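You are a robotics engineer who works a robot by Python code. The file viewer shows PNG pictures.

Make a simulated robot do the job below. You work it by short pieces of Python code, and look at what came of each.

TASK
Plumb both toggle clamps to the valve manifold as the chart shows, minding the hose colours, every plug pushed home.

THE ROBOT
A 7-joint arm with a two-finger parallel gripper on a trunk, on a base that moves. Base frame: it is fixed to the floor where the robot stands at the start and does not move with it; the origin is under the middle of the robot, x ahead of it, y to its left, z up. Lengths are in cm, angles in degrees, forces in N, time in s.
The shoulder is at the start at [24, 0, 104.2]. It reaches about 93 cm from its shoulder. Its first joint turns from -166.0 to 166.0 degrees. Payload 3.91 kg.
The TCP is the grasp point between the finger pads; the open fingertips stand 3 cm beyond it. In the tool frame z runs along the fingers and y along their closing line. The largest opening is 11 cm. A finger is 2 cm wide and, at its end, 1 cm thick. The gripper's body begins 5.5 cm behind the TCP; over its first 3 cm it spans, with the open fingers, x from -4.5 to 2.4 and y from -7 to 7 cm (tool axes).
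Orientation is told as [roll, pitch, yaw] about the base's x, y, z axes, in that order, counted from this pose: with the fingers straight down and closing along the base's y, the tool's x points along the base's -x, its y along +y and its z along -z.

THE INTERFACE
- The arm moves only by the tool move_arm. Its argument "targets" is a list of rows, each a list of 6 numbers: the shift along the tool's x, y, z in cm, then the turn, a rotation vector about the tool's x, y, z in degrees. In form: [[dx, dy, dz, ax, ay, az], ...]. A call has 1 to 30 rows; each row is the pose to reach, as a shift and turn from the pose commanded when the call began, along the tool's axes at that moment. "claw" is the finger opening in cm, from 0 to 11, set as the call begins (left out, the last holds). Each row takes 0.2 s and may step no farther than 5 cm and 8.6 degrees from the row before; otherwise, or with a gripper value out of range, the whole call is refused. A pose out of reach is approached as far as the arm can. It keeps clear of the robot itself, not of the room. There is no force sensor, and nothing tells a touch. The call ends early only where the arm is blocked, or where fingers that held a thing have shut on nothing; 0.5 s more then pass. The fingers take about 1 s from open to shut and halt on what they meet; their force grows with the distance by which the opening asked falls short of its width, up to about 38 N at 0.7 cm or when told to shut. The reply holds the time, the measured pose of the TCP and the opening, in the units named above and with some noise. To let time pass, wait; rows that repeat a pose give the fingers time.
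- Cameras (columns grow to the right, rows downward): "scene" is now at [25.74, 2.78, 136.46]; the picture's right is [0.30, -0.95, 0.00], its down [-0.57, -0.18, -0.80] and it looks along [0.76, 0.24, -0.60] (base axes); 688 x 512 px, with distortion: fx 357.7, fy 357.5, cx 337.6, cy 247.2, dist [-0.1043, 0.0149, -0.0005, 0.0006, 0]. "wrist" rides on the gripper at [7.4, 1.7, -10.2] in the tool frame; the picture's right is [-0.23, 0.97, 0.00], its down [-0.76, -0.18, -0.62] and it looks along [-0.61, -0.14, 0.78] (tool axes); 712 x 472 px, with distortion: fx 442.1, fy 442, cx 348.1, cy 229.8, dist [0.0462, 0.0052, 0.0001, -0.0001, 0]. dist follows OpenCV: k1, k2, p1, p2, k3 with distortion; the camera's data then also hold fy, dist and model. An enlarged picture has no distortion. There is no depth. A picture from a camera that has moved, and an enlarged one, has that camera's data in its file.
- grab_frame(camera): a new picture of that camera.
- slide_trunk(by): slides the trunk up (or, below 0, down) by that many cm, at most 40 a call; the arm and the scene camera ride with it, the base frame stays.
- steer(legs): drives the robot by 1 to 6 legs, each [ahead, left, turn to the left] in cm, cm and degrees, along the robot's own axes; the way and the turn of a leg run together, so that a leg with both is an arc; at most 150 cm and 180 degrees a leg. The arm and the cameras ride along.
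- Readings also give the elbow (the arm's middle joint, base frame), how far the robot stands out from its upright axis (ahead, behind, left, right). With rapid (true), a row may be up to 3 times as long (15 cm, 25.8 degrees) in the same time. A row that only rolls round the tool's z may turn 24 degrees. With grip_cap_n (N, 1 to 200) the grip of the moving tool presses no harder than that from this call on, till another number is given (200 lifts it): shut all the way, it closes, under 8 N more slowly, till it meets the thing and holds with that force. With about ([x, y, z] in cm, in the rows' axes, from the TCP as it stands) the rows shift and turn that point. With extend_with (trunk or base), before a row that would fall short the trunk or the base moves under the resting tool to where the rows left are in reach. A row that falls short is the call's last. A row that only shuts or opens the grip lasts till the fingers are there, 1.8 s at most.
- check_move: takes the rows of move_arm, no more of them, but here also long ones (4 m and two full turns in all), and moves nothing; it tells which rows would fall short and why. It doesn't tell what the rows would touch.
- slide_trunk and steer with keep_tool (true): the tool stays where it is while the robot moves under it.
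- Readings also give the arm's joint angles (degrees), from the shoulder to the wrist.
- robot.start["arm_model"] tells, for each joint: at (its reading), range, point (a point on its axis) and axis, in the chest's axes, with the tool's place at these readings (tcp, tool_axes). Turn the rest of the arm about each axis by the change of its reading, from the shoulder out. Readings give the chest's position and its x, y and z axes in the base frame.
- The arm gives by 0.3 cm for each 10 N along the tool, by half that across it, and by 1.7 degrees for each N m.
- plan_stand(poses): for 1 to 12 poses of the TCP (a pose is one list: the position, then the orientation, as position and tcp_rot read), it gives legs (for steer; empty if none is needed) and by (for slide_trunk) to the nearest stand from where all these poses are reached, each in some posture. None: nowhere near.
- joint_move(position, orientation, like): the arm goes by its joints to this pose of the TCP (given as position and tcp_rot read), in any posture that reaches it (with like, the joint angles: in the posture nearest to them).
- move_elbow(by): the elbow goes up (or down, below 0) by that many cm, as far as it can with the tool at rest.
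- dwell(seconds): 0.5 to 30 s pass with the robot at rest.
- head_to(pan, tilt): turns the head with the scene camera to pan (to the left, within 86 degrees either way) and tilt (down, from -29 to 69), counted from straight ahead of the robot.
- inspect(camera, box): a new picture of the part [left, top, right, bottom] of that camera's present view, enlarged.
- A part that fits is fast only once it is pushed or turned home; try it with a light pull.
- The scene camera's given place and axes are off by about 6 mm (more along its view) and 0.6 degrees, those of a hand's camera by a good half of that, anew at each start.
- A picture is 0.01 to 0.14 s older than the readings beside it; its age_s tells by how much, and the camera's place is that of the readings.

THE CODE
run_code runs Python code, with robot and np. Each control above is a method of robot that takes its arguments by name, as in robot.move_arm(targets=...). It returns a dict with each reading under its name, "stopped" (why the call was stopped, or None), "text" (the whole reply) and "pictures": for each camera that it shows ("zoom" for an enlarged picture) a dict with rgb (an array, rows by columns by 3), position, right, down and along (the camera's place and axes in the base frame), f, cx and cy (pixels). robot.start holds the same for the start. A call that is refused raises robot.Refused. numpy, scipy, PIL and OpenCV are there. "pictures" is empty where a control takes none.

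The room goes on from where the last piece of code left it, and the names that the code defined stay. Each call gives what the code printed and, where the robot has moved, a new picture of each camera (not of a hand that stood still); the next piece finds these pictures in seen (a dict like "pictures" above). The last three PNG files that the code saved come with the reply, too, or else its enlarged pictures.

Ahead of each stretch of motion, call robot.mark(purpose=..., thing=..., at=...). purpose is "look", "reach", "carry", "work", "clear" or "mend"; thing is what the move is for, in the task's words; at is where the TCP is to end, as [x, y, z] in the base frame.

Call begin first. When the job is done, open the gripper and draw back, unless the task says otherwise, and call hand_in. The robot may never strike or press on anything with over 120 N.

Request:
begin()

```text
The code runs in /workdir/runs/start0.
clock: 0.0
position: [48.01, -28.0, 114.68]
tcp_rot: [0.0, -0.1, 0.0]
gripper_width: 10.99
joint angles: [-11.5, 112.2, 55.9, 107.8, 55.9, 112.2, 69.8]
elbow: [56.77, 3.55, 119.44]
trunk travel left (down, up): [-55.7, 12.5]
robot x, y, heading: [-0.05, 0.17, 0.0]
stands out: [63.8, 34.0, 34.0, 35.0]
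chest position: [14.15, -0.03, 104.23]
chest axes: [[1.0, 0.0, 0.0], [0.0, 1.0, 0.0], [0.0, 0.0, 1.0]]
head pan, tilt: [17.6, 36.9]
at 0 s; pictures: scene, wrist
```

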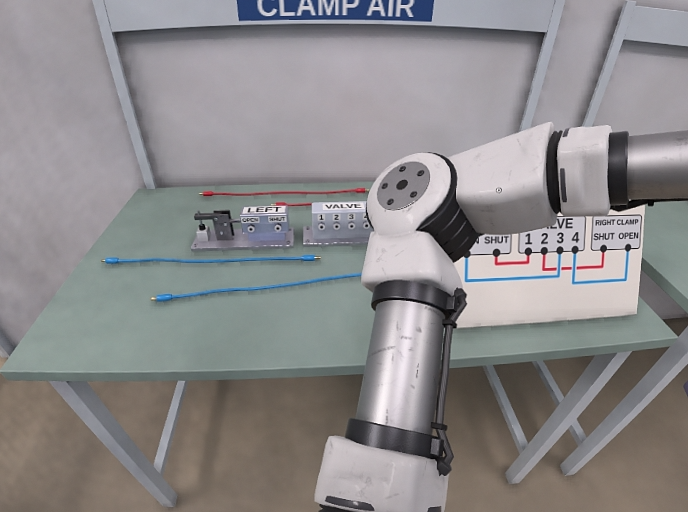

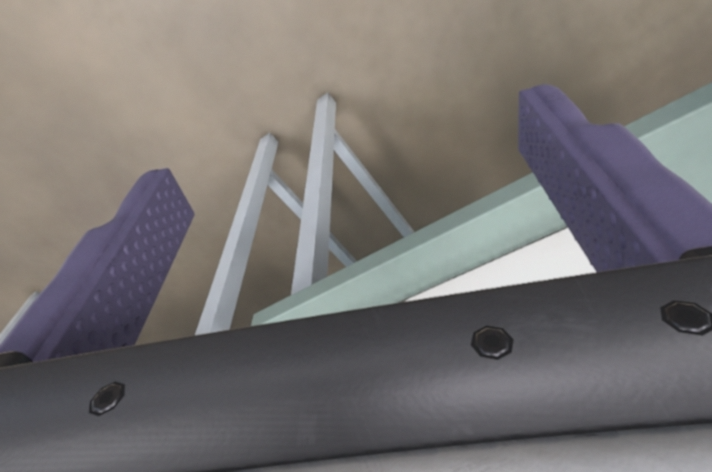

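```python
import cv2, os
from PIL import Image
print(robot.start.keys())
for k,v in robot.start.items():
    if k not in ('pictures',): print(k, v)
print({k:v for k,v in robot.start['pictures']['scene'].items() if k!='rgb'})
print({k:v for k,v in robot.start['pictures']['wrist'].items() if k!='rgb'})
r=robot.inspect(camera='scene', box=[170,170,400,290])
Image.fromarray(r['pictures']['zoom']['rgb']).save('a.png')
print({k:v for k,v in r['pictures']['zoom'].items() if k!='rgb'}, r['pictures']['zoom']['rgb'].shape)
r=robot.inspect(camera='scene', box=[440,180,670,340])
Image.fromarray(r['pictures']['zoom']['rgb']).save('b.png')
```

```text
dict_keys(['stopped', 'text', 'clock', 'position', 'tcp_rot', 'gripper_width', 'joint angles', 'elbow', 'trunk travel left (down, up)', 'robot x, y, heading', 'stands out', 'chest position', 'chest axes', 'head pan, tilt', 'pictures', 'arm_model'])
stopped None
text clock: 0.0
position: [48.01, -28.0, 114.68]
tcp_rot: [0.0, -0.1, 0.0]
gripper_width: 10.99
joint angles: [-11.5, 112.2, 55.9, 107.8, 55.9, 112.2, 69.8]
elbow: [56.77, 3.55, 119.44]
trunk travel left (down, up): [-55.7, 12.5]
robot x, y, heading: [-0.05, 0.17, 0.0]
stands out: [63.8, 34.0, 34.0, 35.0]
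chest position: [14.15, -0.03, 104.23]
chest axes: [[1.0, 0.0, 0.0], [0.0, 1.0, 0.0], [0.0, 0.0, 1.0]]
head pan, tilt: [17.6, 36.9]
clock 0.0
position [48.01, -28.0, 114.68]
tcp_rot [0.0, -0.1, 0.0]
gripper_width 10.99
joint angles [-11.5, 112.2, 55.9, 107.8, 55.9, 112.2, 69.8]
elbow [56.77, 3.55, 119.44]
trunk travel left (down, up) [-55.7, 12.5]
robot x, y, heading [-0.05, 0.17, 0.0]
stands out [63.8, 34.0, 34.0, 35.0]
chest position [14.15, -0.03, 104.23]
chest axes [[1.0, 0.0, 0.0], [0.0, 1.0, 0.0], [0.0, 0.0, 1.0]]
head pan, tilt [17.6, 36.9]
arm_model {'at': [-11.47, 112.25, 55.87, 107.84, 55.85, 112.23, 69.8], 'range': [[-164.0, 164.0], [-66.0, 124.0], [-147.0, 147.0], [2.0, 147.0], [-164.0, 164.0], [-115.0, 115.0], [-172.0, 172.0]], 'point': [[10.0, 0.0, 10.0], [10.0, 0.0, 0.0], [19.8, 1.99, 4.09], [42.5, 3.62, 15.46], [41.82, -6.7, 21.65], [34.0, -27.97, 30.92], [34.0, -27.97, 23.92]], 'axis': [[0.0, 0.0, -1.0], [0.1989, -0.98, 0.0], [0.9071, 0.1841, 0.3786], [0.4187, -0.4875, -0.7662], [-0.3193, -0.8688, 0.3783], [0.9386, -0.345, -0.0001], [-0.0001, 0.0, -1.0]], 'slides': [False, False, False, False, False, False, False], 'tcp': [34.0, -27.97, 10.42], 'tool_axes': [[-1.0, -0.0003, 0.0001], [-0.0003, 1.0, 0.0], [-0.0001, 0.0, -1.0]]}
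{'position': array([ 25.74,   2.78, 136.46]), 'right': array([ 0.3031, -0.9529,  0.    ]), 'down': array([-0.5717, -0.1818, -0.8001]), 'along': array([ 0.7624,  0.2425, -0.5999]), 'f': 357.7, 'cx': 337.6, 'cy': 247.2, 'fy': 357.5, 'dist': array([-0.1043,  0.0149, -0.0005,  0.0006,  0.    ]), 'model': 'radial', 'age_s': 0.046}
{'position': array([ 40.56, -26.32, 124.89]), 'right': array([ 2.283e-01,  9.736e-01, -1.000e-04]), 'down': array([ 0.7618, -0.1786,  0.6227]), 'along': array([ 0.6063, -0.1422, -0.7824]), 'f': 442.1, 'cx': 348.1, 'cy': 229.8, 'fy': 442.0, 'dist': array([ 0.0462,  0.0052,  0.0001, -0.0001,  0.    ]), 'model': 'radial', 'age_s': 0.035}
{'position': array([ 25.74,   2.78, 136.46]), 'right': array([ 0.3031, -0.9529,  0.    ]), 'down': array([-0.5717, -0.1818, -0.8001]), 'along': array([ 0.7624,  0.2425, -0.5999]), 'f': 1045.0, 'cx': 504.1, 'cy': 306.4, 'age_s': 0.046} (510, 688, 3)
at 0 s; pictures: a.png, b.png
```

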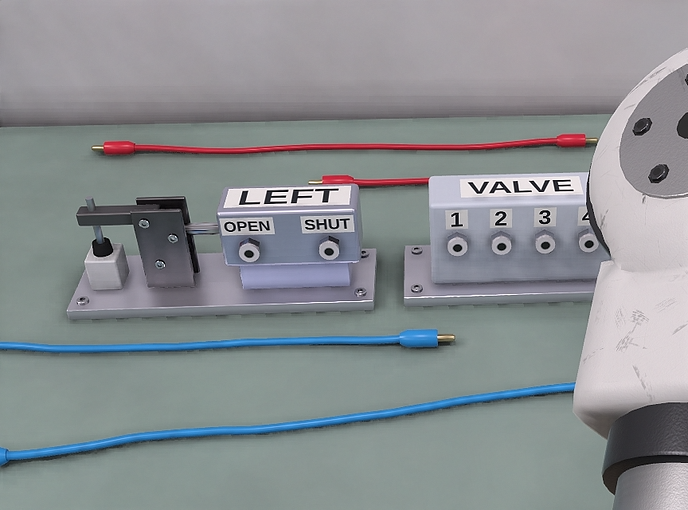

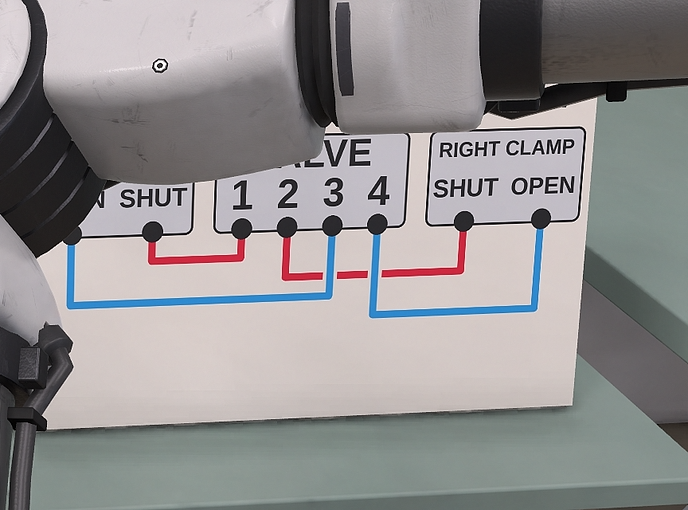

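```python
from scipy.spatial.transform import Rotation as Rot
np.set_printoptions(precision=2, suppress=True, linewidth=150)
def ray(pic,u,v):
    K=np.array([[pic['f'],0,pic['cx']],[0,pic.get('fy',pic['f']),pic['cy']],[0,0,1.]])
    d=pic.get('dist',None)
    if d is None: x,y=(u-K[0,2])/K[0,0],(v-K[1,2])/K[1,1]
    else:
        x,y=cv2.undistortPointsIter(np.array([[[u,v]]],float),K,np.array(d,float),None,None,(3,100,1e-9))[0,0]
    w=x*np.array(pic['right'])+y*np.array(pic['down'])+np.array(pic['along'])
    return np.array(pic['position'],float), w/np.linalg.norm(w)
def onz(pic,u,v,z):
    o,w=ray(pic,u,v); return o+w*(z-o[2])/w[2]
def proj(pic,P):
    P=np.atleast_2d(np.array(P,float))-np.array(pic['position'])
    Q=np.stack([P@pic['right'],P@pic['down'],P@pic['along']],1)
    K=np.array([[pic['f'],0,pic['cx']],[0,pic.get('fy',pic['f']),pic['cy']],[0,0,1.]])
    d=pic.get('dist',None)
    d=np.zeros(5) if d is None else np.array(d,float)
    return cv2.projectPoints(Q,np.zeros(3),np.zeros(3),K,d)[0][:,0].squeeze()
def tri(obs):
    A=np.zeros((3,3));b=np.zeros(3);rs=[]
    for pic,u,v in obs:
        o,w=ray(pic,u,v);M=np.eye(3)-np.outer(w,w);A+=M;b+=M@o;rs.append((o,M))
    p=np.linalg.solve(A,b)
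    return p,[float(np.linalg.norm(M@(p-o))) for o,M in rs]
s0=robot.start['pictures']['scene'];w0=robot.start['pictures']['wrist']
for n,(u,v) in dict(lf=(170,505),rf=(514,482),nb=(568,473)).items(): print(n,onz(s0,u,v,0))
for z in (70,75,80,85,90):
    print(z,[onz(s0,u,v,z)[:2] for u,v in [(1,372),(677,337),(138,188)]])
print(onz(w0,327,96,0),onz(w0,268,135,0))
print(tri([(s0,677,337),(w0,253,323)]))
```

```text
lf [43.35 67.91  0.  ]
rf [ 86.34 -43.13   0.  ]
nb [ 94.33 -62.9    0.  ]
70 [array([41.49, 88.53]), array([100.09, -62.92]), array([124.16, 121.45])]
75 [array([40.31, 82.08]), array([ 94.5 , -57.98]), array([116.75, 112.52])]
80 [array([39.12, 75.63]), array([ 88.9 , -53.04]), array([109.35, 103.59])]
85 [array([37.94, 69.18]), array([ 83.31, -48.09]), array([101.94,  94.67])]
90 [array([36.75, 62.72]), array([ 77.72, -43.15]), array([94.54, 85.74])]
[ 87.66 -43.65   0.  ] [ 95.44 -64.49   0.  ]
(array([ 88.38, -52.35,  80.95]), [0.36509830625822776, 0.3650983062582382])
at 0 s; pictures: none, as the robot has not moved
```

```python
ZT=81
th=np.radians(21.2); ex=np.array([np.cos(th),np.sin(th),0]); ey=np.array([-np.sin(th),np.cos(th),0])
def tb(p): return np.array([p@ex,p@ey,p[2]])
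for n,(u,v) in dict(fl=(1,372),fr=(677,337),bl=(138,188),Lfl=(191,251),Lfr=(294,248),Lbr=(294,228),Vfl=(304,247),b1a=(102,261),b1b=(321,258),b2a=(151,299),b2x=(360,275),r1a=(198,194),r1b=(368,190),r2a=(271,204),chart_r=(637,314),chart_l=(458,327)).items():
    p=onz(s0,u,v,ZT);print(n,p,tb(p))
r=robot.inspect(camera='scene', box=[235,190,350,275])
Image.fromarray(r['pictures']['zoom']['rgb']).save('a.png')
r=robot.inspect(camera='scene', box=[90,230,205,315])
Image.fromarray(r['pictures']['zoom']['rgb']).save('b.png')
```

```text
fl [38.88 74.34 81.  ] [63.13 55.24 81.  ]
fr [ 87.78 -52.05  81.  ] [ 63.02 -80.27  81.  ]
bl [107.87 101.81  81.  ] [137.39  55.91  81.  ]
Lfl [83.11 60.95 81.  ] [99.53 26.77 81.  ]
Lfr [92.48 35.82 81.  ] [99.18 -0.05 81.  ]
Lbr [101.05  39.5   81.  ] [108.49   0.28  81.  ]
Vfl [93.67 33.51 81.  ] [99.45 -2.63 81.  ]
b1a [72.16 81.19 81.  ] [96.64 49.61 81.  ]
b1b [90.71 27.77 81.  ] [94.61 -6.91 81.  ]
b2a [65.29 58.95 81.  ] [82.19 31.35 81.  ]
b2x [87.46 16.9  81.  ] [ 87.65 -15.87  81.  ]
r1a [110.15  78.    81.  ] [130.9   32.89  81.  ]
r1b [129.25  25.18  81.  ] [129.61 -23.26  81.  ]
r2a [111.25  51.65  81.  ] [122.4    7.92  81.  ]
chart_r [ 92.75 -45.16  81.  ] [ 70.14 -75.65  81.  ]
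chart_l [77.98 -6.09 81.  ] [ 70.5  -33.88  81.  ]
at 0 s; pictures: a.png, b.png
```

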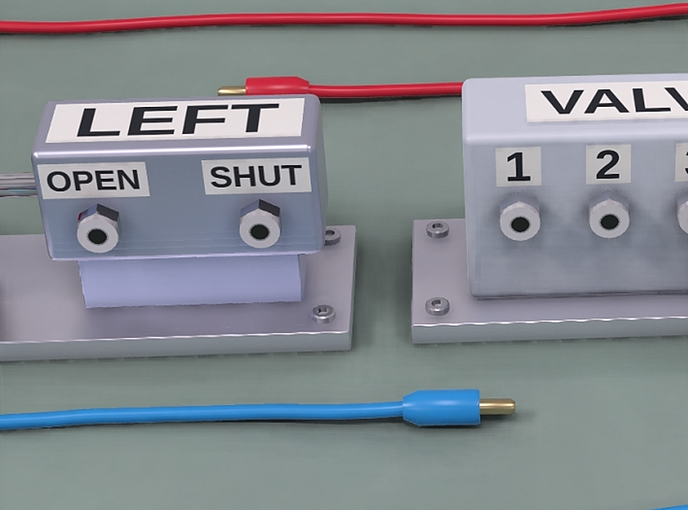

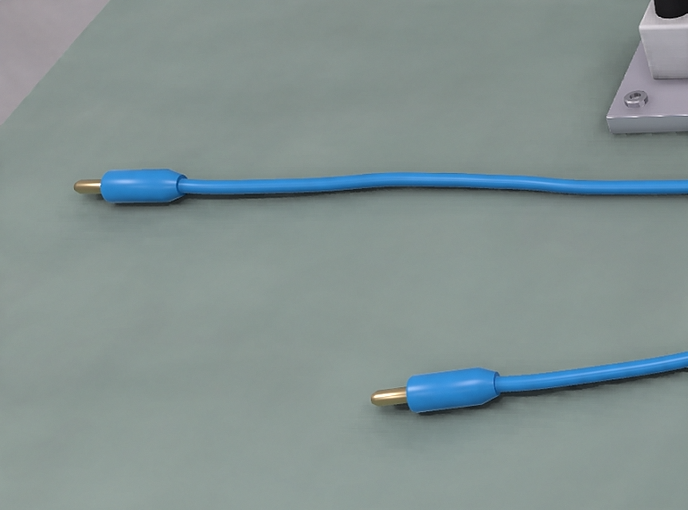

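```python
Z0=[robot.inspect(camera='scene', box=b)['pictures']['zoom'] for b in ([235,190,350,275],[290,170,405,255],[180,170,295,255])]
robot.mark(purpose='look', thing='chart and toggle clamps', at=[48,-28,126.7])
r=robot.slide_trunk(by=12)
print(r['text'])
r=robot.inspect(camera='scene', box=[420,220,660,400])
Image.fromarray(r['pictures']['zoom']['rgb']).save('b.png')
```

```text
clock: 2.0
position: [48.02, -28.1, 126.67]
tcp_rot: [0.0, -0.1, 0.0]
gripper_width: 10.99
joint angles: [-11.6, 112.3, 56.0, 107.9, 55.9, 112.1, 69.9]
elbow: [56.61, 3.63, 131.56]
trunk travel left (down, up): [-67.7, 0.5]
robot x, y, heading: [-0.05, 0.17, 0.0]
stands out: [63.9, 34.0, 34.0, 35.0]
chest position: [14.04, -0.08, 116.22]
chest axes: [[1.0, 0.0, -0.0002], [0.0, 1.0, 0.0], [0.0002, 0.0, 1.0]]
head pan, tilt: [17.6, 36.9]
at 2 s; pictures: scene, wrist, b.png
```

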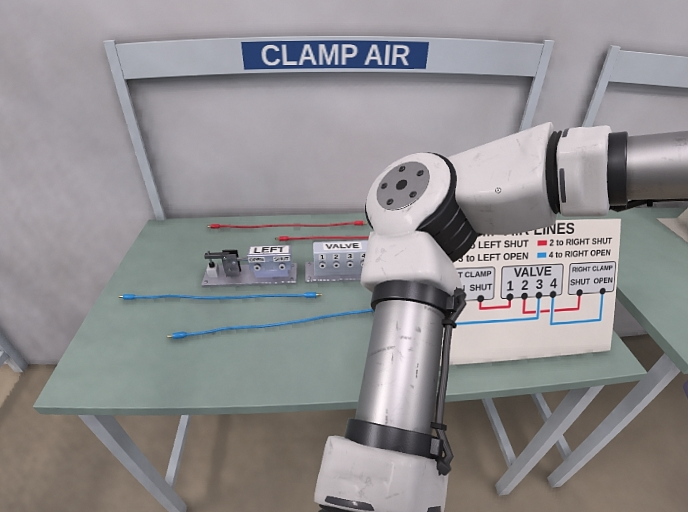

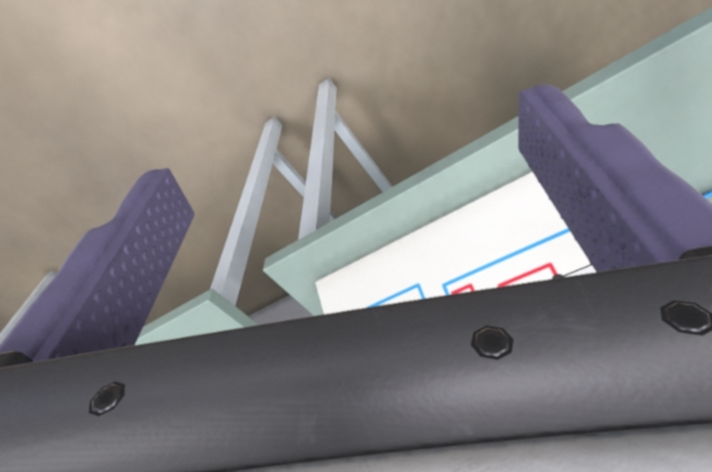

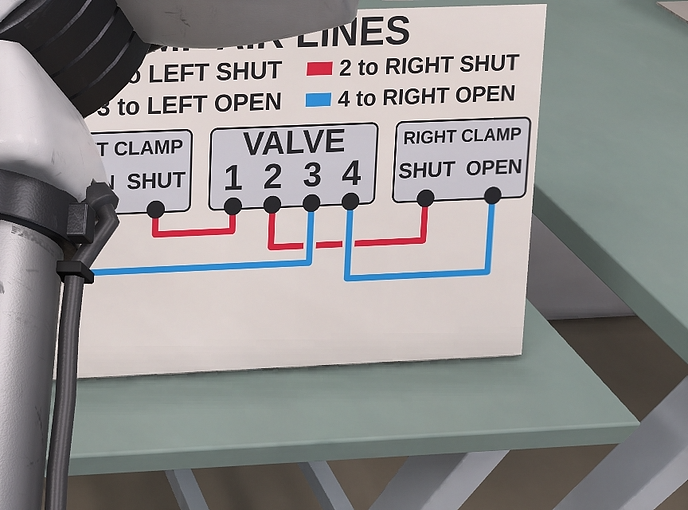

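```python
s1=seen['scene'];w1=seen['wrist']
print(s1['position'])
def onplane(pic,u,v,n,d):
    o,w=ray(pic,u,v); return o+w*(d-o@n)/(w@n)
p,e=tri([(s0,677,337),(w0,253,323),(s1,647,372),(w1,264,270)]);print('corner',tb(p),e)
p,e=tri([(s0,637,314),(s1,611,351),(w1,315,282)]);print('chart br',tb(p),e)
print('chart tr',tb(onplane(s1,621,219,ey,tb(p)[1])))
print('chart bl vis',tb(onz(s1,451,363,81)))
print('sign',tb(onplane(s1,335,38,ex,137)),tb(onplane(s1,335,72,ex,137)))
Z1=[robot.inspect(camera='scene', box=b)['pictures']['zoom'] for b in ([235,225,350,310],[280,205,395,290])]
Image.fromarray(Z1[0]['rgb']).save('a.png');Image.fromarray(Z1[1]['rgb']).save('b.png')
AM=robot.start['arm_model']
def fk(q):
    R=np.eye(3);t=np.zeros(3);pts=[]
    for i in range(7):
        p=np.array(AM['point'][i]);a=np.array(AM['axis'][i]);a=a/np.linalg.norm(a)
        pts.append(R@p+t)
        Ri=Rot.from_rotvec(a*np.radians(q[i]-AM['at'][i])).as_matrix()
        t=R@(p-Ri@p)+t;R=R@Ri
    return R@np.array(AM['tcp'])+t, R@np.array(AM['tool_axes']).T, np.array(pts)
print(fk([0,0,0,0,0,0,0]))
```

```text
[ 25.77   2.78 148.44]
corner [ 63.7  -81.06  80.63] [0.3508566813176479, 0.3907257464348593, 0.6869460920861149, 0.6363490240470091]
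chart br [ 69.6  -74.51  81.99] [0.21203315702903994, 0.7331096870534783, 0.9233982793499825]
chart tr [ 85.03 -74.51 108.29]
chart bl vis [ 70.25 -34.82  81.  ]
sign [137.   -12.93 137.38] [137.   -12.9  128.26]
(array([  9.99,  -0.  , -92.51]), array([[-1.,  0., -0.],
       [ 0.,  1., -0.],
       [ 0., -0., -1.]]), array([[ 10.  ,   0.  ,  10.  ],
       [ 10.  ,   0.  ,   0.  ],
       [ 10.  ,   0.  , -10.8 ],
       [ 13.52,   0.  , -36.  ],
       [  9.99,  -0.  , -47.52],
       [  9.99,   0.  , -72.01],
       [  9.99,  -0.  , -79.01]]))
at 2 s; pictures: a.png, b.png
```

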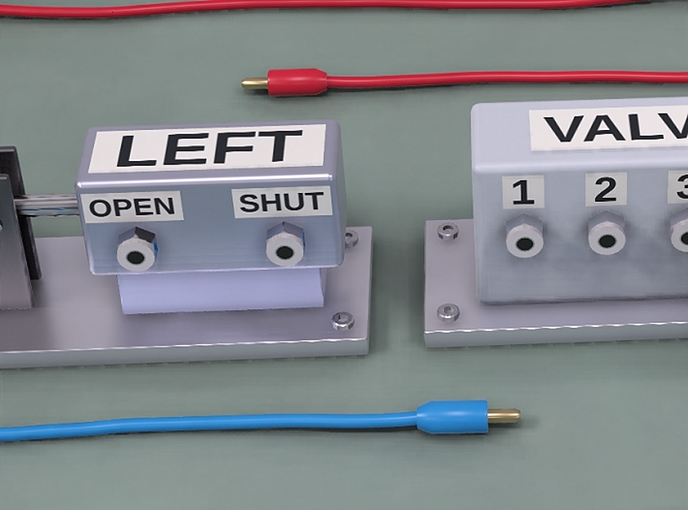

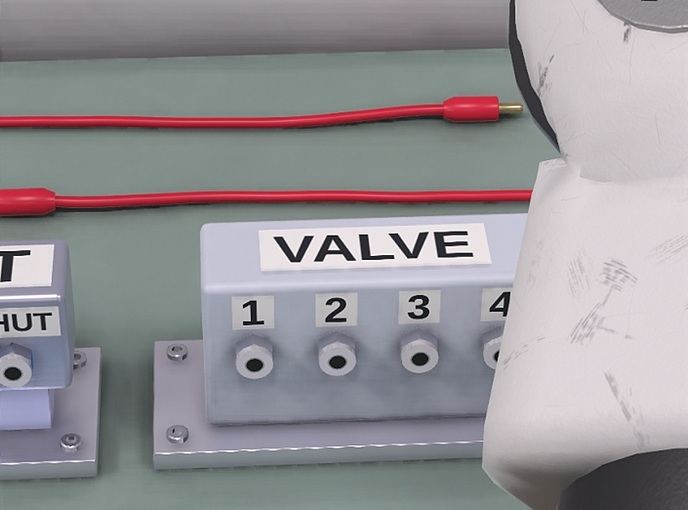

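```python
for n,a,b in [('LO',(97,236),(135,257)),('LS',(260,232),(285,253)),('1',(520,224),(525,244)),('2',(609,222),(607,241)),('btip',(515,406),(521,415)),('bsh',(479,407),(487,417)),('bback',(403,409),(417,418)),('rtip',(218,90),(241,84))]:
    p,e=tri([(Z0[0],*a),(Z1[0],*b)]);print(n,tb(p),np.round(e,2))
def W(X,Y,z): return X*ex+Y*ey+np.array([0,0,z])
T=21.2
poses=[[*W(129.5,-20,84),0,0,T-90],[*W(122.4,-44,84),0,0,T-90],[*W(88,-20,84),0,0,T-90],[*W(93,-11,90),0,0,T],[*W(96,40,84),0,0,T+90]]
print(robot.plan_stand(poses=[[float(x) for x in p] for p in poses])['text'])
```

```text
LO [95.95  9.52 89.41] [0.06 0.06]
LS [95.69  3.06 89.51] [0.06 0.06]
1 [95.7  -7.28 89.47] [0.05 0.05]
2 [ 95.89 -10.85  89.29] [0.04 0.04]
btip [90.22 -6.81 84.55] [0.03 0.03]
bsh [89.95 -5.39 84.78] [0.05 0.05]
bback [90.39 -2.4  84.48] [0.06 0.06]
rtip [114.32   6.83  85.35] [0.09 0.09]
legs: [[45.0, 7.5, 0.0], [0.0, 0.0, 15.0]]
by: -30.0
at 2 s; pictures: scene, wrist
```

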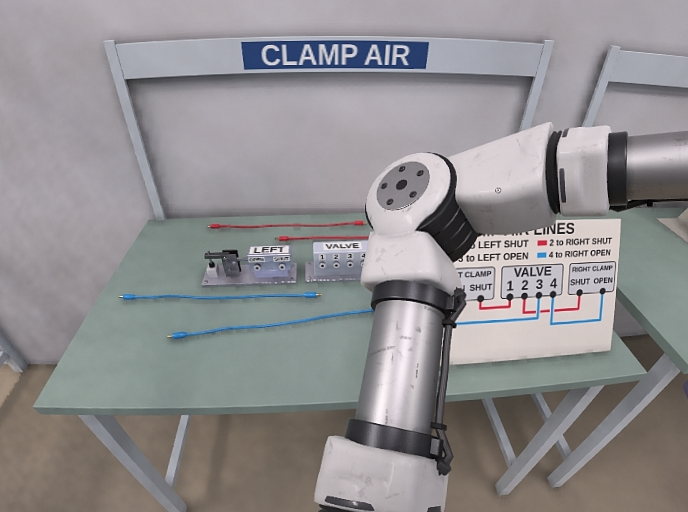

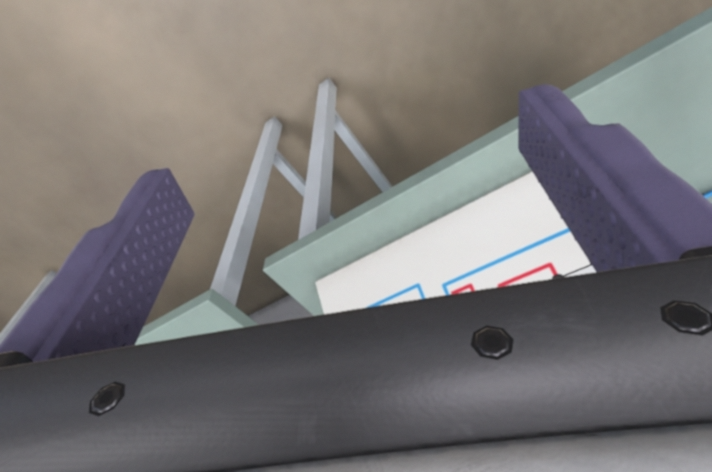

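```python
robot.mark(purpose='reach', thing='blue hose', at=[float(x) for x in W(85,-36,126.7)])
r=robot.steer(legs=[[38.0,-1.1,21.2]])
print(r['text'])
r=robot.head_to(pan=-5,tilt=56)
print(r['text'])
```

```text
clock: 4.8
position: [91.97, -3.32, 126.61]
tcp_rot: [0.0, 0.0, 20.8]
gripper_width: 10.99
joint angles: [-11.5, 112.3, 55.9, 107.8, 55.8, 112.1, 69.9]
elbow: [88.33, 29.38, 131.82]
trunk travel left (down, up): [-67.7, 0.5]
robot x, y, heading: [36.66, 5.86, 20.9]
stands out: [63.9, 34.0, 34.0, 35.0]
chest position: [50.06, 10.77, 116.16]
chest axes: [[0.9347, 0.3555, -0.0003], [-0.3555, 0.9347, 0.0], [0.0003, 0.0001, 1.0]]
head pan, tilt: [17.6, 36.9]
clock: 6.0
position: [91.98, -3.31, 126.63]
tcp_rot: [0.0, 0.0, 20.8]
gripper_width: 10.99
joint angles: [-11.5, 112.3, 55.9, 107.8, 55.8, 112.1, 69.9]
elbow: [88.33, 29.38, 131.82]
trunk travel left (down, up): [-67.7, 0.5]
robot x, y, heading: [36.69, 5.87, 20.9]
stands out: [63.8, 34.0, 34.0, 35.0]
chest position: [50.07, 10.77, 116.16]
chest axes: [[0.9346, 0.3556, 0.0], [-0.3556, 0.9346, 0.0], [0.0, 0.0, 1.0]]
head pan, tilt: [-5.0, 56.0]
at 6 s; pictures: scene, wrist
```

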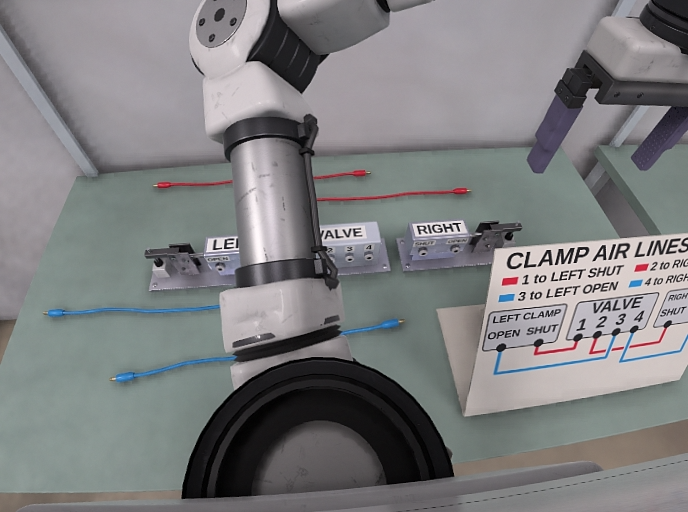

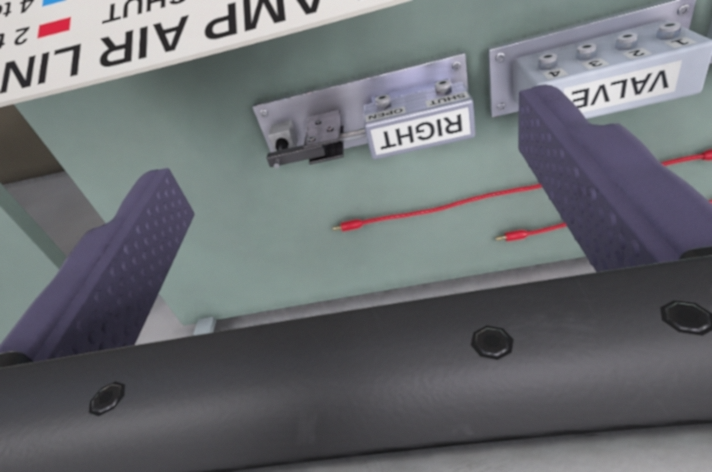

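```python
s2=seen['scene'];w2=seen['wrist']
def zoom(cam,u,v,w=115,name=None):
    h=w*(512/688 if cam=='scene' else 472/712)
    Wd,Hd=(688,512) if cam=='scene' else (712,472)
    l=min(max(u-w/2,0),Wd-w);t=min(max(v-h/2,0),Hd-h)
    z=robot.inspect(camera=cam, box=[int(l),int(t),int(l+w),int(t+h)])['pictures']['zoom']
    if name: Image.fromarray(z['rgb']).save(name+'.png')
    return z
Z2a=zoom('scene',410,248,140,'a');Z2b=zoom('wrist',525,70,340,'b');Z2c=zoom('scene',390,320,115,'c')
```

```text
at 6 s; pictures: a.png, b.png, c.png
```

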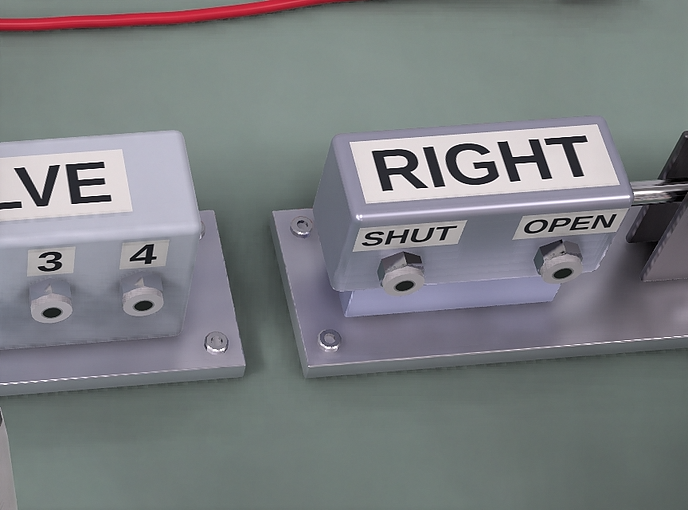

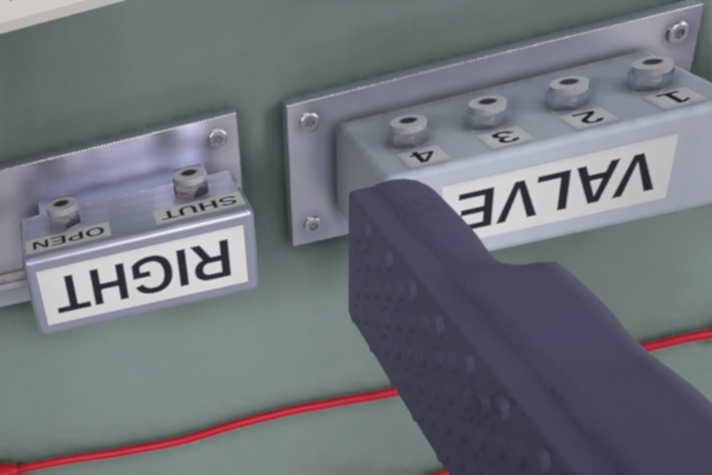

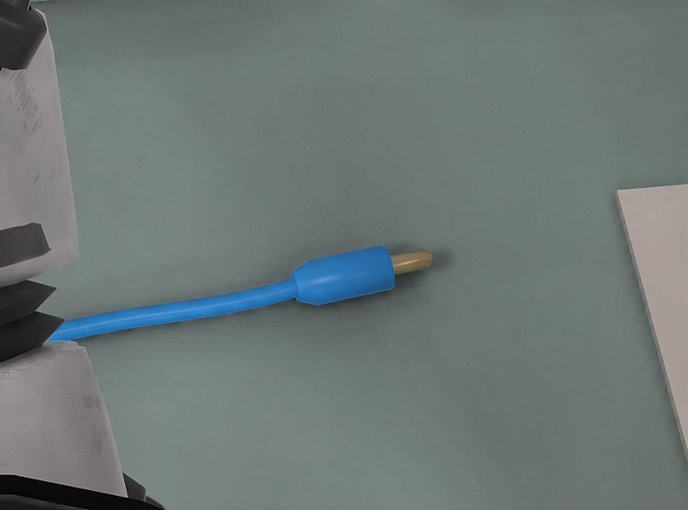

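```python
for n,a,b in [('3',(52,312),(487,104)),('4',(143,306),(407,122)),('RS',(404,286),(189,174)),('RO',(563,273),(62,204)),('Vfr',(245,364),(285,103)),('Rfl',(305,364),(236,112))]:
    p,e=tri([(Z2a,*a),(Z2b,*b)]);print(n,tb(p),np.round(e,2))
p,e=tri([(Z2a,52,312),(Z1[1],421,359)]);print('3 s-s',tb(p),e)
p,e=tri([(Z2b,652,64),(Z1[1],255,365),(Z0[0],520,224)]);print('1 w-s',tb(p),e)
p,e=tri([(s2,471,191),(w2,332,228)]);print('r2b',tb(p),e)
p,e=tri([(s2,372,172),(w2,496,238),(Z1[1],523,107)]);print('r1b',tb(p),e)
p,e=tri([(s2,110,379),(s0,151,299)]);print('b2a',tb(p),e)
p,e=tri([(s2,42,314),(s0,102,261)]);print('b1a',tb(p),e)
for z in (81,82,83):
    print(z,[tb(onz(Z2c,u,v,z+.8)) for u,v in [(432,258),(392,267),(295,287),(617,190)]], tb(onz(s2,464,416,z)))
print('chart tl',tb(onplane(s2,496,249,ey,-31)))
print(tb(np.array(r['chest position'])),tb(s2['position']))
```

```text
3 [ 96.14 -14.39  89.31] [0.27 0.27]
4 [ 96.27 -18.02  88.98] [0.25 0.25]
RS [ 96.65 -28.7   88.28] [0.25 0.25]
RO [ 96.89 -35.42  87.86] [0.23 0.23]
Vfr [ 95.84 -22.68  84.13] [0.09 0.09]
Rfl [ 95.78 -25.24  83.85] [0.11 0.11]
3 s-s [ 95.86 -14.45  89.28] [0.018615608290086422, 0.018615608290086662]
1 w-s [96.07 -7.16 89.34] [0.344432717533192, 0.1668148145805287, 0.19251542636730307]
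r2b [118.42 -47.37  81.3 ] [0.4947165761187261, 0.49471657611872916]
r1b [124.09 -22.9   83.97] [0.4595282540233661, 0.598967526866528, 0.27226212605111844]
b2a [78.15 28.75 84.97] [0.10493427170310393, 0.10493427170310375]
b1a [91.19 45.56 85.38] [0.2820811917765329, 0.28208119177653107]
81 [array([ 85.83, -24.12,  81.8 ]), array([ 85.65, -22.77,  81.8 ]), array([ 85.27, -19.54,  81.8 ]), array([ 87.6 , -30.69,  81.8 ])] [ 67.87 -31.09  81.  ]
82 [array([ 85.44, -23.88,  82.8 ]), array([ 85.26, -22.55,  82.8 ]), array([ 84.89, -19.37,  82.8 ]), array([ 87.18, -30.34,  82.8 ])] [ 67.76 -30.75  82.  ]
83 [array([ 85.05, -23.64,  83.8 ]), array([ 84.88, -22.34,  83.8 ]), array([ 84.51, -19.2 ,  83.8 ]), array([ 86.77, -30.  ,  83.8 ])] [ 67.66 -30.4   83.  ]
chart tl [ 83.49 -31.   108.95]
[ 50.58  -8.07 116.16] [ 61.    -8.86 145.65]
at 6 s; pictures: none, as the robot has not moved
```

```python
from scipy.optimize import least_squares
R0=np.diag([-1.,1,-1])
RB=np.stack([ex,ey,[0,0,1]],1)
def Rt(yaw,roll=0,pitch=0):
    return RB@Rot.from_euler('xyz',[roll,pitch,yaw],degrees=True).as_matrix()@R0
def rpy(R): return [float(x) for x in Rot.from_matrix(R@R0).as_euler('xyz',degrees=True)]
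rng=np.array(AM['range'])
def ik(p,R,chest,Rc,q0,ez=None):
    pl=Rc.T@(p-chest);Rl=Rc.T@R
    def f(q):
        t,Rq,pts=fk(q)
        e=[*(t-pl),*(Rot.from_matrix(Rq@Rl.T).as_rotvec()*30)]
        e+=[0.05*(pts[3][2]-ez)] if ez is not None else list(0.001*(q-q0))
        return e
    s=least_squares(f,np.clip(q0,rng[:,0]+1,rng[:,1]-1),bounds=(rng[:,0],rng[:,1]))
    return s.x,np.linalg.norm(s.fun[:6]),tb(chest+Rc@fk(s.x)[2][3])
chest=W(46,-15,116.2)
for n,P,y in [('pre',(85,-19,118),-83),('b2b',(84.7,-20.8,86),-83),('RO',(94,-35.4,91),0),('b2a',(80,6,86),95),('4',(93,-18,91),0),('b1b',(91,-4,86),-90),('b1a',(88,30,86),85),('LO',(94,9.5,91),0),('r1b',(124.7,-20,86),-85),('r2b',(118,-43,86),-90),('hi',(95,-10,130),-45)]:
    for q0 in ([-60,100,80,130,80,90,90],[-60,100,80,130,-100,-90,-60]):
        print(n,*ik(W(*P),Rt(y),chest,RB,np.array(q0,float),ez=5 if P[2]<100 else 14))
```

```text
pre [-52.16  94.49  50.1  131.74  57.99 115.   172.  ] 2.126459291152431 [ 80.04  11.55 121.27]
pre [ -65.31  109.81   57.11  130.04 -126.67  -99.97    9.07] 3.4367975428558836e-14 [ 72.56  13.95 130.2 ]
b2b [-46.85 112.69 120.89 140.91  99.19  53.37 172.  ] 0.19133261628617815 [ 81.4    7.67 128.42]
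b2b [-53.78 100.24 113.79 140.73 -77.8  -67.11  -4.26] 4.2390442508221574e-14 [ 79.68  11.88 121.2 ]
RO [-28.65  99.26 103.14 117.5   87.67  74.14  92.55] 1.4243087522208653e-14 [ 88.94  -0.91 121.2 ]
RO [-28.65  99.26 103.11 117.51 -92.34 -74.16 -87.46] 2.5060833487120262e-14 [ 88.94  -0.91 121.2 ]
b2a [-104.48  100.17  112.98  136.32   99.76   66.86   53.23] 3.114827549311518e-11 [ 50.22  20.35 121.2 ]
b2a [-104.49  100.17  112.95  136.33  -80.25  -66.88 -126.77] 4.9637966154190466e-14 [ 50.22  20.35 121.2 ]
4 [-57.93  99.21 102.62 128.9   90.65  74.43 109.96] 1.2733974461622386e-14 [ 77.85  13.39 121.2 ]
4 [-57.93  99.21 102.6  128.91 -89.36 -74.45 -70.05] 3.867459132950903e-11 [ 77.85  13.39 121.2 ]
b1b [-49.03 124.   147.   135.36 124.42  28.99 172.  ] 7.89583217188619 [ 78.1    7.53 133.88]
b1b [-76.92 100.09 112.05 127.92 -84.43 -66.47  39.8 ] 1.682334112785204e-13 [ 67.26  19.01 121.2 ]
b1a [-94.7  100.42 115.77  89.6   78.28  64.77 105.12] 3.52773793696995e-14 [ 56.24  20.82 121.2 ]
b1a [ -94.7   100.41  115.74   89.61 -101.72  -64.79  -74.89] 1.8322707876619508e-11 [ 56.24  20.82 121.2 ]
LO [-87.6   99.29 103.47 113.34  86.59  74.04 155.83] 5.296397812615154e-13 [ 60.92  20.49 121.2 ]
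LO [-87.6   99.29 103.45 113.35 -93.41 -74.06 -24.17] 3.946449260363675e-11 [ 60.92  20.49 121.2 ]
r1b [-16.74 114.72 147.    93.34  99.38  27.31 172.  ] 16.711516622049547 [ 89.05  -7.06 128.57]
r1b [  -7.5   100.19  147.     43.17 -143.45  -64.15   68.05] 0.0074003729579854875 [ 91.9  -12.21 119.66]
r2b [ -1.85 108.39 133.28  87.79  90.04  44.37 172.  ] 13.875451967486532 [ 90.99 -16.44 125.26]
r2b [  11.46  102.03  147.     47.68 -142.99  -62.21   51.46] 0.0016775961298778018 [ 90.73 -24.   120.81]
hi [-64.18 114.2   55.51 100.48  56.75 115.   172.  ] 1.1126903622383029 [ 72.56  12.56 132.78]
hi [ -64.73  115.59   56.66   98.9  -123.75 -115.     -4.66] 0.011449841107293801 [ 72.17  12.35 133.5 ]
at 6 s; pictures: none, as the robot has not moved
```

```python
fl=lambda v:[float(x) for x in v]
robot.mark(purpose='reach', thing='blue hose, right plug', at=fl(W(84.7,-20.8,86)))
r=robot.steer(legs=[[-4.5,-7,0]])
print(r['text'])
try:
    r=robot.joint_move(position=fl(W(85,-18,118)),orientation=rpy(Rt(-83)),like=[-65,110,57,130,-127,-100,9])
    print(r['text'])
except robot.Refused as e: print('REFUSED',e)
```

```text
clock: 7.6
position: [90.12, -11.39, 126.62]
tcp_rot: [0.0, 0.0, 20.8]
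gripper_width: 10.99
joint angles: [-11.5, 112.3, 55.9, 107.8, 55.8, 112.1, 69.9]
elbow: [87.05, 21.11, 131.54]
trunk travel left (down, up): [-67.7, 0.5]
robot x, y, heading: [35.55, -2.43, 20.8]
stands out: [63.8, 34.0, 34.0, 35.0]
chest position: [48.48, 2.57, 116.23]
chest axes: [[0.9347, 0.3555, 0.0002], [-0.3555, 0.9347, 0.0004], [0.0, -0.0004, 1.0]]
head pan, tilt: [-5.0, 56.0]
clock: 12.8
position: [85.85, 13.9, 117.88]
tcp_rot: [0.1, -0.1, -61.9]
gripper_width: 10.99
joint angles: [-65.6, 106.1, 55.7, 130.5, -125.3, -103.3, 8.6]
elbow: [62.57, 39.9, 128.22]
trunk travel left (down, up): [-67.7, 0.5]
robot x, y, heading: [35.54, -2.46, 20.8]
stands out: [60.0, 34.0, 36.1, 34.0]
chest position: [48.48, 2.58, 116.27]
chest axes: [[0.9347, 0.3556, 0.0], [-0.3556, 0.9347, -0.0001], [0.0, 0.0001, 1.0]]
head pan, tilt: [-5.0, 56.0]
at 13 s; pictures: scene, wrist
```

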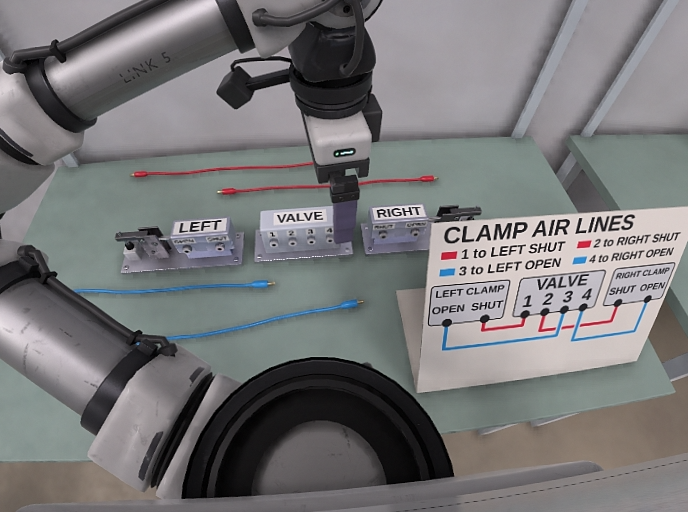

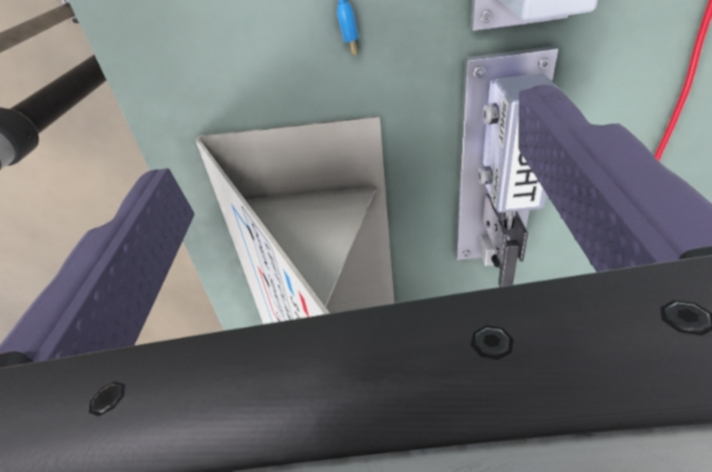

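```python
s3=seen['scene'];w3=seen['wrist']
def Rof(rep): return Rot.from_euler('xyz',rep['tcp_rot'],degrees=True).as_matrix()@R0
def camR(p): 
    M=np.stack([p['right'],p['down'],p['along']],1);U,_,Vt=np.linalg.svd(M);return U@Vt
Rm=Rof(r);pm=np.array(r['position'])
print('ext',Rm.T@(w3['position']-pm));print(np.round(Rm.T@camR(w3),4).tolist())
print('ext0',Rof(robot.start).T@(w0['position']-np.array(robot.start['position'])));print(np.round(Rof(robot.start).T@camR(w0),4).tolist())
for n,(u,v),yy in [('camback',(216,88),1.7),('camlow',(235,109),1.7),('cable',(230,63),1.7),('front',(382,112),0),('flange',(373,80),0),('flangeb',(293,95),0),('wristf',(382,5),0)]:
    p=onplane(s3,u,v,Rm[:,1],Rm[:,1]@pm+yy);print(n,Rm.T@(p-pm))
p,e=tri([(s3,430,223),(s2,496,249)]);print('chart tl',tb(p),e)
p,e=tri([(s3,418,392),(s2,464,416),(w3,197,141)]);print('chart bl',tb(p),e)
Z3a=zoom('scene',300,245,115,'a');Z3b=zoom('scene',385,265,140,'b');Z3c=zoom('wrist',440,95,290,'c')
Z3d=zoom('scene',200,245,115)
```

```text
ext [  7.39   1.68 -10.2 ]
[[-0.2273, -0.7608, -0.6079], [0.9738, -0.1766, -0.1431], [0.0015, -0.6245, 0.781]]
ext0 [  7.43   1.68 -10.22]
[[-0.2283, -0.7629, -0.6049], [0.9736, -0.1786, -0.1422], [0.0005, -0.6214, 0.7835]]
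camback [ 10.    1.7 -10.7]
camlow [ 8.86  1.7  -8.35]
cable [  8.32   1.7  -12.74]
front [-4.78 -0.   -7.03]
flange [ -3.61  -0.   -10.53]
flangeb [  3.54  -0.   -10.02]
wristf [ -3.85  -0.   -16.77]
chart tl [ 82.   -29.54 111.37] [0.0023212094082510457, 0.002321209408257387]
chart bl [ 67.5  -30.08  85.45] [0.17062119230147088, 0.5005630650751826, 0.6640857930593517]
at 13 s; pictures: a.png, b.png, c.png
```

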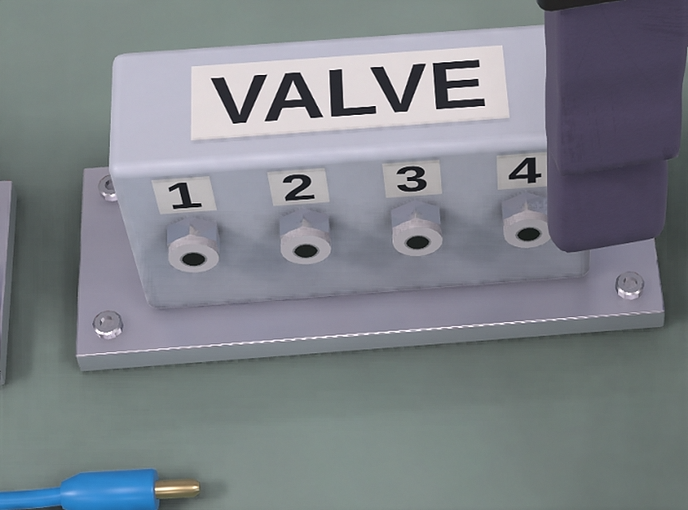

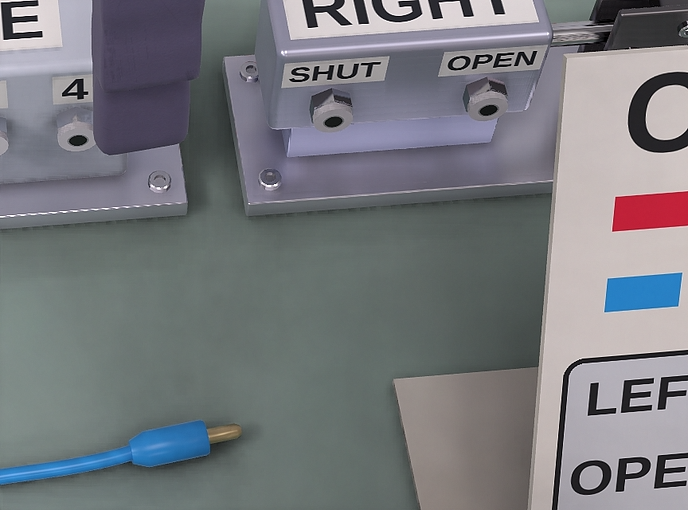

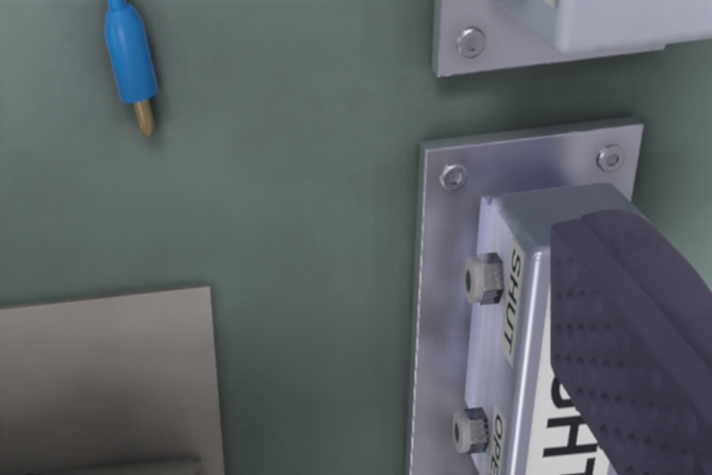

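```python
OBS=[]
def add(pic,cam,grp,sig=1.0,**pts):
    for n,(u,v) in pts.items():
        o,w=ray(pic,u,v);Rc=camR(pic);c=Rc.T@w
        OBS.append(dict(n=n,cam=cam,g=cam+str(grp),o=o,R=Rc,xy=c[:2]/c[2],s=sig/pic['f']))
add(Z0[0],'s',0,1.5,LO=(97,236),LS=(260,232),P1=(520,224),P2=(609,222),b1tip=(515,406),Vfl=(412,325),Lfr=(351,330))
add(Z1[0],'s',1,1.5,LO=(135,257),LS=(285,253),P1=(525,244),P2=(607,241),b1tip=(521,415),Vfl=(424,333),Lfr=(368,339))
add(Z1[1],'s',1,1.5,P3=(421,359),r1b=(523,107))
add(Z2a,'s',2,1.5,P3=(52,312),P4=(143,306),RS=(404,286),RO=(563,273),Vfr=(245,364),Rfl=(305,364),sV=(216,340),sR=(329,338),sRb=(301,223))
add(Z2c,'s',2,1.5,b2tip=(432,258),foot=(617,190))
add(Z2b,'w',2,1.2,P1=(652,64),P2=(568,84),P3=(487,104),P4=(407,122),RS=(189,174),RO=(62,204),Vfr=(285,103),Rfl=(236,112),sV=(309,121),sR=(218,138))
add(Z3a,'s',3,1.5,P1=(193,259),P2=(306,250),P3=(417,242),P4=(527,234),Vfl=(76,357),Vfr=(664,311),sV=(630,283),b1tip=(200,488))
add(Z3b,'s',3,1.5,RS=(333,122),RO=(489,111),Rfl=(245,203),sR=(269,177),sRb=(250,69),b2tip=(241,431),foot=(394,379),ctl=(566,55))
add(Z3c,'w',3,1.2,b2tip=(148,135),foot=(210,287),sV=(472,42),sR=(454,177),sRb=(611,158),Vfr=(438,77),Rfl=(425,149),RS=(468,281),RO=(456,432))
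add(s2,'s',2,1.0,ctl=(496,249),r1b=(372,172),r2b=(471,191))
add(s3,'s',3,1.0,r2b=(439,178))
add(w2,'w',2,1.0,r1b=(496,238),r2b=(332,228))
CAL={'s':np.zeros(6),'w':np.zeros(6)};PT={}
TW=np.array([7.41,1.69,-10.2]);RW=camR(dict(right=[-0.228,0.9737,0],down=[-0.7617,-0.1784,-0.6229],along=[-0.6065,-0.142,0.7823]))
FOBS=[]  # finger features: name, side, opening, xy
def addf(pic,opening,sig=1.5,**pts):
    for n,(u,v) in pts.items():
        o,w=ray(pic,u,v);c=camR(pic).T@w
        FOBS.append(dict(n=n[:-1],side=-1 if n[-1]=='L' else 1,op=opening,xy=c[:2]/c[2],s=sig/pic['f']))
def ba(verbose=True,flat=True):
    from collections import Counter
    cnt=Counter(o['n'] for o in OBS);names=[n for n in cnt if cnt[n]>1];obs=[o for o in OBS if cnt[o['n']]>1]
    gs=sorted({o['g'] for o in obs});fn=sorted({f['n'] for f in FOBS})
    P0=[]
    for n in names:
        A=np.zeros((3,3));b=np.zeros(3)
        for o in obs:
            if o['n']==n:
                w=o['R']@np.r_[o['xy'],1];w/=np.linalg.norm(w);M=np.eye(3)-np.outer(w,w);A+=M;b+=M@o['o']
        P0.append(np.linalg.solve(A,b))
    x0=np.r_[np.zeros(12+6*len(gs)),np.ravel(P0),np.tile([0,0,3.],len(fn))]
    ni=np.array([names.index(o['n']) for o in obs]);gi=np.array([gs.index(o['g']) for o in obs]);ci=np.array([o['cam']=='w' for o in obs],int)
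    O=np.array([o['o'] for o in obs]);RR=np.array([o['R'] for o in obs]);XY=np.array([o['xy'] for o in obs]);S=np.array([o['s'] for o in obs])
    k=12+6*len(gs);k2=k+3*len(names)
    def f(x):
        C=x[:12].reshape(2,6);G=x[12:k].reshape(-1,6);P=x[k:k2].reshape(-1,3);F=x[k2:].reshape(-1,3)
        d=C[ci]+G[gi]
        q=np.einsum('nji,nj->ni',RR,P[ni]-O)-d[:,:3]
        q=Rot.from_rotvec(-np.radians(d[:,3:])).apply(q)
        e=[((q[:,:2]/q[:,2:]-XY)/S[:,None]).ravel(),C[0]/[.4,.4,.7,.45,.45,.45],C[1]/[.22,.22,.35,.25,.25,.25],(G/[.03,.03,.03,.05,.05,.05]).ravel()]
        for fo in FOBS:
            Fp=F[fn.index(fo['n'])];p=np.array([Fp[0],fo['side']*(fo['op']/2+Fp[1]),Fp[2]])
            q=Rot.from_rotvec(-np.radians(C[1,3:])).apply(RW.T@(p-TW)-C[1,:3]);e.append((q[:2]/q[2]-fo['xy'])/fo['s'])
        if flat:
            for grp in (['P1','P2','P3','P4'],['LO','LS','RS','RO'],['Vfl','Vfr','Lfr','Rfl'],['sV','sR','sRb','sL','sVl']):
                z=np.array([P[names.index(n),2] for n in grp if n in names]);e.append((z-z.mean())/.02)
        return np.concatenate(e)
    s=least_squares(f,x0,loss='soft_l1',f_scale=2)
    CAL['s']=s.x[:6];CAL['w']=s.x[6:12]
    sd=np.sqrt(np.diag(np.linalg.pinv(s.jac.T@s.jac)))
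    res=np.linalg.norm(s.fun[:2*len(obs)].reshape(-1,2),axis=1)
    for i,n in enumerate(names): PT[n]=s.x[k+3*i:k+3*i+3]
    print('cal s',CAL['s'],'w',CAL['w'],'sd',sd[6:12],'rms',np.sqrt((res**2).mean()))
    print('big',[(o['n'],o['g'],round(float(x),1)) for o,x in zip(obs,res) if x>2.5])
    if fn: print('fingers',fn,s.x[k2:].reshape(-1,3),s.fun[2*len(obs)+k:2*len(obs)+k+2*len(FOBS)])
    for i,n in enumerate(names):
        if verbose is True or n in verbose: print(n,tb(PT[n]),sd[k+3*i:k+3*i+3])
    return dict(zip(gs,s.x[12:k].reshape(-1,6)))
def cor(pic,cam):
    q=dict(pic);Rc=camR(pic);c=CAL[cam]
    q['position']=np.array(pic['position'])+Rc@c[:3];Rn=Rc@Rot.from_rotvec(np.radians(c[3:])).as_matrix()
    q['right'],q['down'],q['along']=Rn.T;return q
print(ba())
F3a=zoom('wrist',160,215,180,'a');F3b=zoom('wrist',560,135,180,'b')
```

```text
cal s [ 0.27 -0.57 -1.    0.15  0.03 -0.5 ] w [ 0.05 -0.15  0.47 -0.13  0.02  0.09] sd [0.15 0.19 0.3  0.2  0.18 0.2 ] rms 0.6513761773448884
big []
LO [95.96  9.35 90.21] [0.25 0.22 0.35]
LS [95.93  2.88 90.21] [0.23 0.18 0.35]
P1 [96.11 -7.53 90.15] [0.11 0.13 0.35]
P2 [ 96.15 -11.16  90.14] [0.1  0.11 0.35]
b1tip [90.28 -7.15 85.43] [0.17 0.13 0.35]
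Vfl [95.51 -2.97 85.68] [0.14 0.15 0.37]
Lfr [95.25 -0.47 85.68] [0.18 0.17 0.37]
P3 [ 96.17 -14.79  90.14] [0.09 0.1  0.35]
r1b [123.56 -23.01  85.37] [0.45 0.22 0.59]
P4 [ 96.17 -18.41  90.14] [0.08 0.09 0.35]
RS [ 96.19 -28.87  90.21] [0.07 0.08 0.35]
RO [ 96.23 -35.32  90.21] [0.09 0.1  0.35]
Vfr [ 95.69 -23.01  85.68] [0.08 0.07 0.37]
Rfl [ 95.43 -25.52  85.68] [0.07 0.07 0.37]
sV [ 96.76 -21.91  85.96] [0.08 0.08 0.39]
sR [ 96.49 -26.63  85.96] [0.08 0.07 0.39]
sRb [102.33 -26.57  85.96] [0.1  0.08 0.39]
b2tip [ 85.09 -24.    85.3 ] [0.11 0.09 0.37]
foot [ 87.01 -30.49  84.95] [0.1  0.1  0.38]
ctl [ 82.67 -30.39 111.73] [0.45 0.14 0.59]
r2b [116.3  -46.4   84.91] [0.77 0.18 0.93]
{'s0': array([-0.  ,  0.  , -0.  , -0.01, -0.01, -0.  ]), 's1': array([-0.  , -0.01,  0.  ,  0.04, -0.  ,  0.  ]), 's2': array([-0.  ,  0.  , -0.  , -0.01, -0.01, -0.  ]), 's3': array([ 0.01,  0.  , -0.  , -0.01,  0.02,  0.  ]), 'w2': array([ 0.  , -0.  ,  0.  , -0.01, -0.  , -0.  ]), 'w3': array([-0., -0., -0.,  0.,  0.,  0.])}
at 13 s; pictures: a.png, b.png
```

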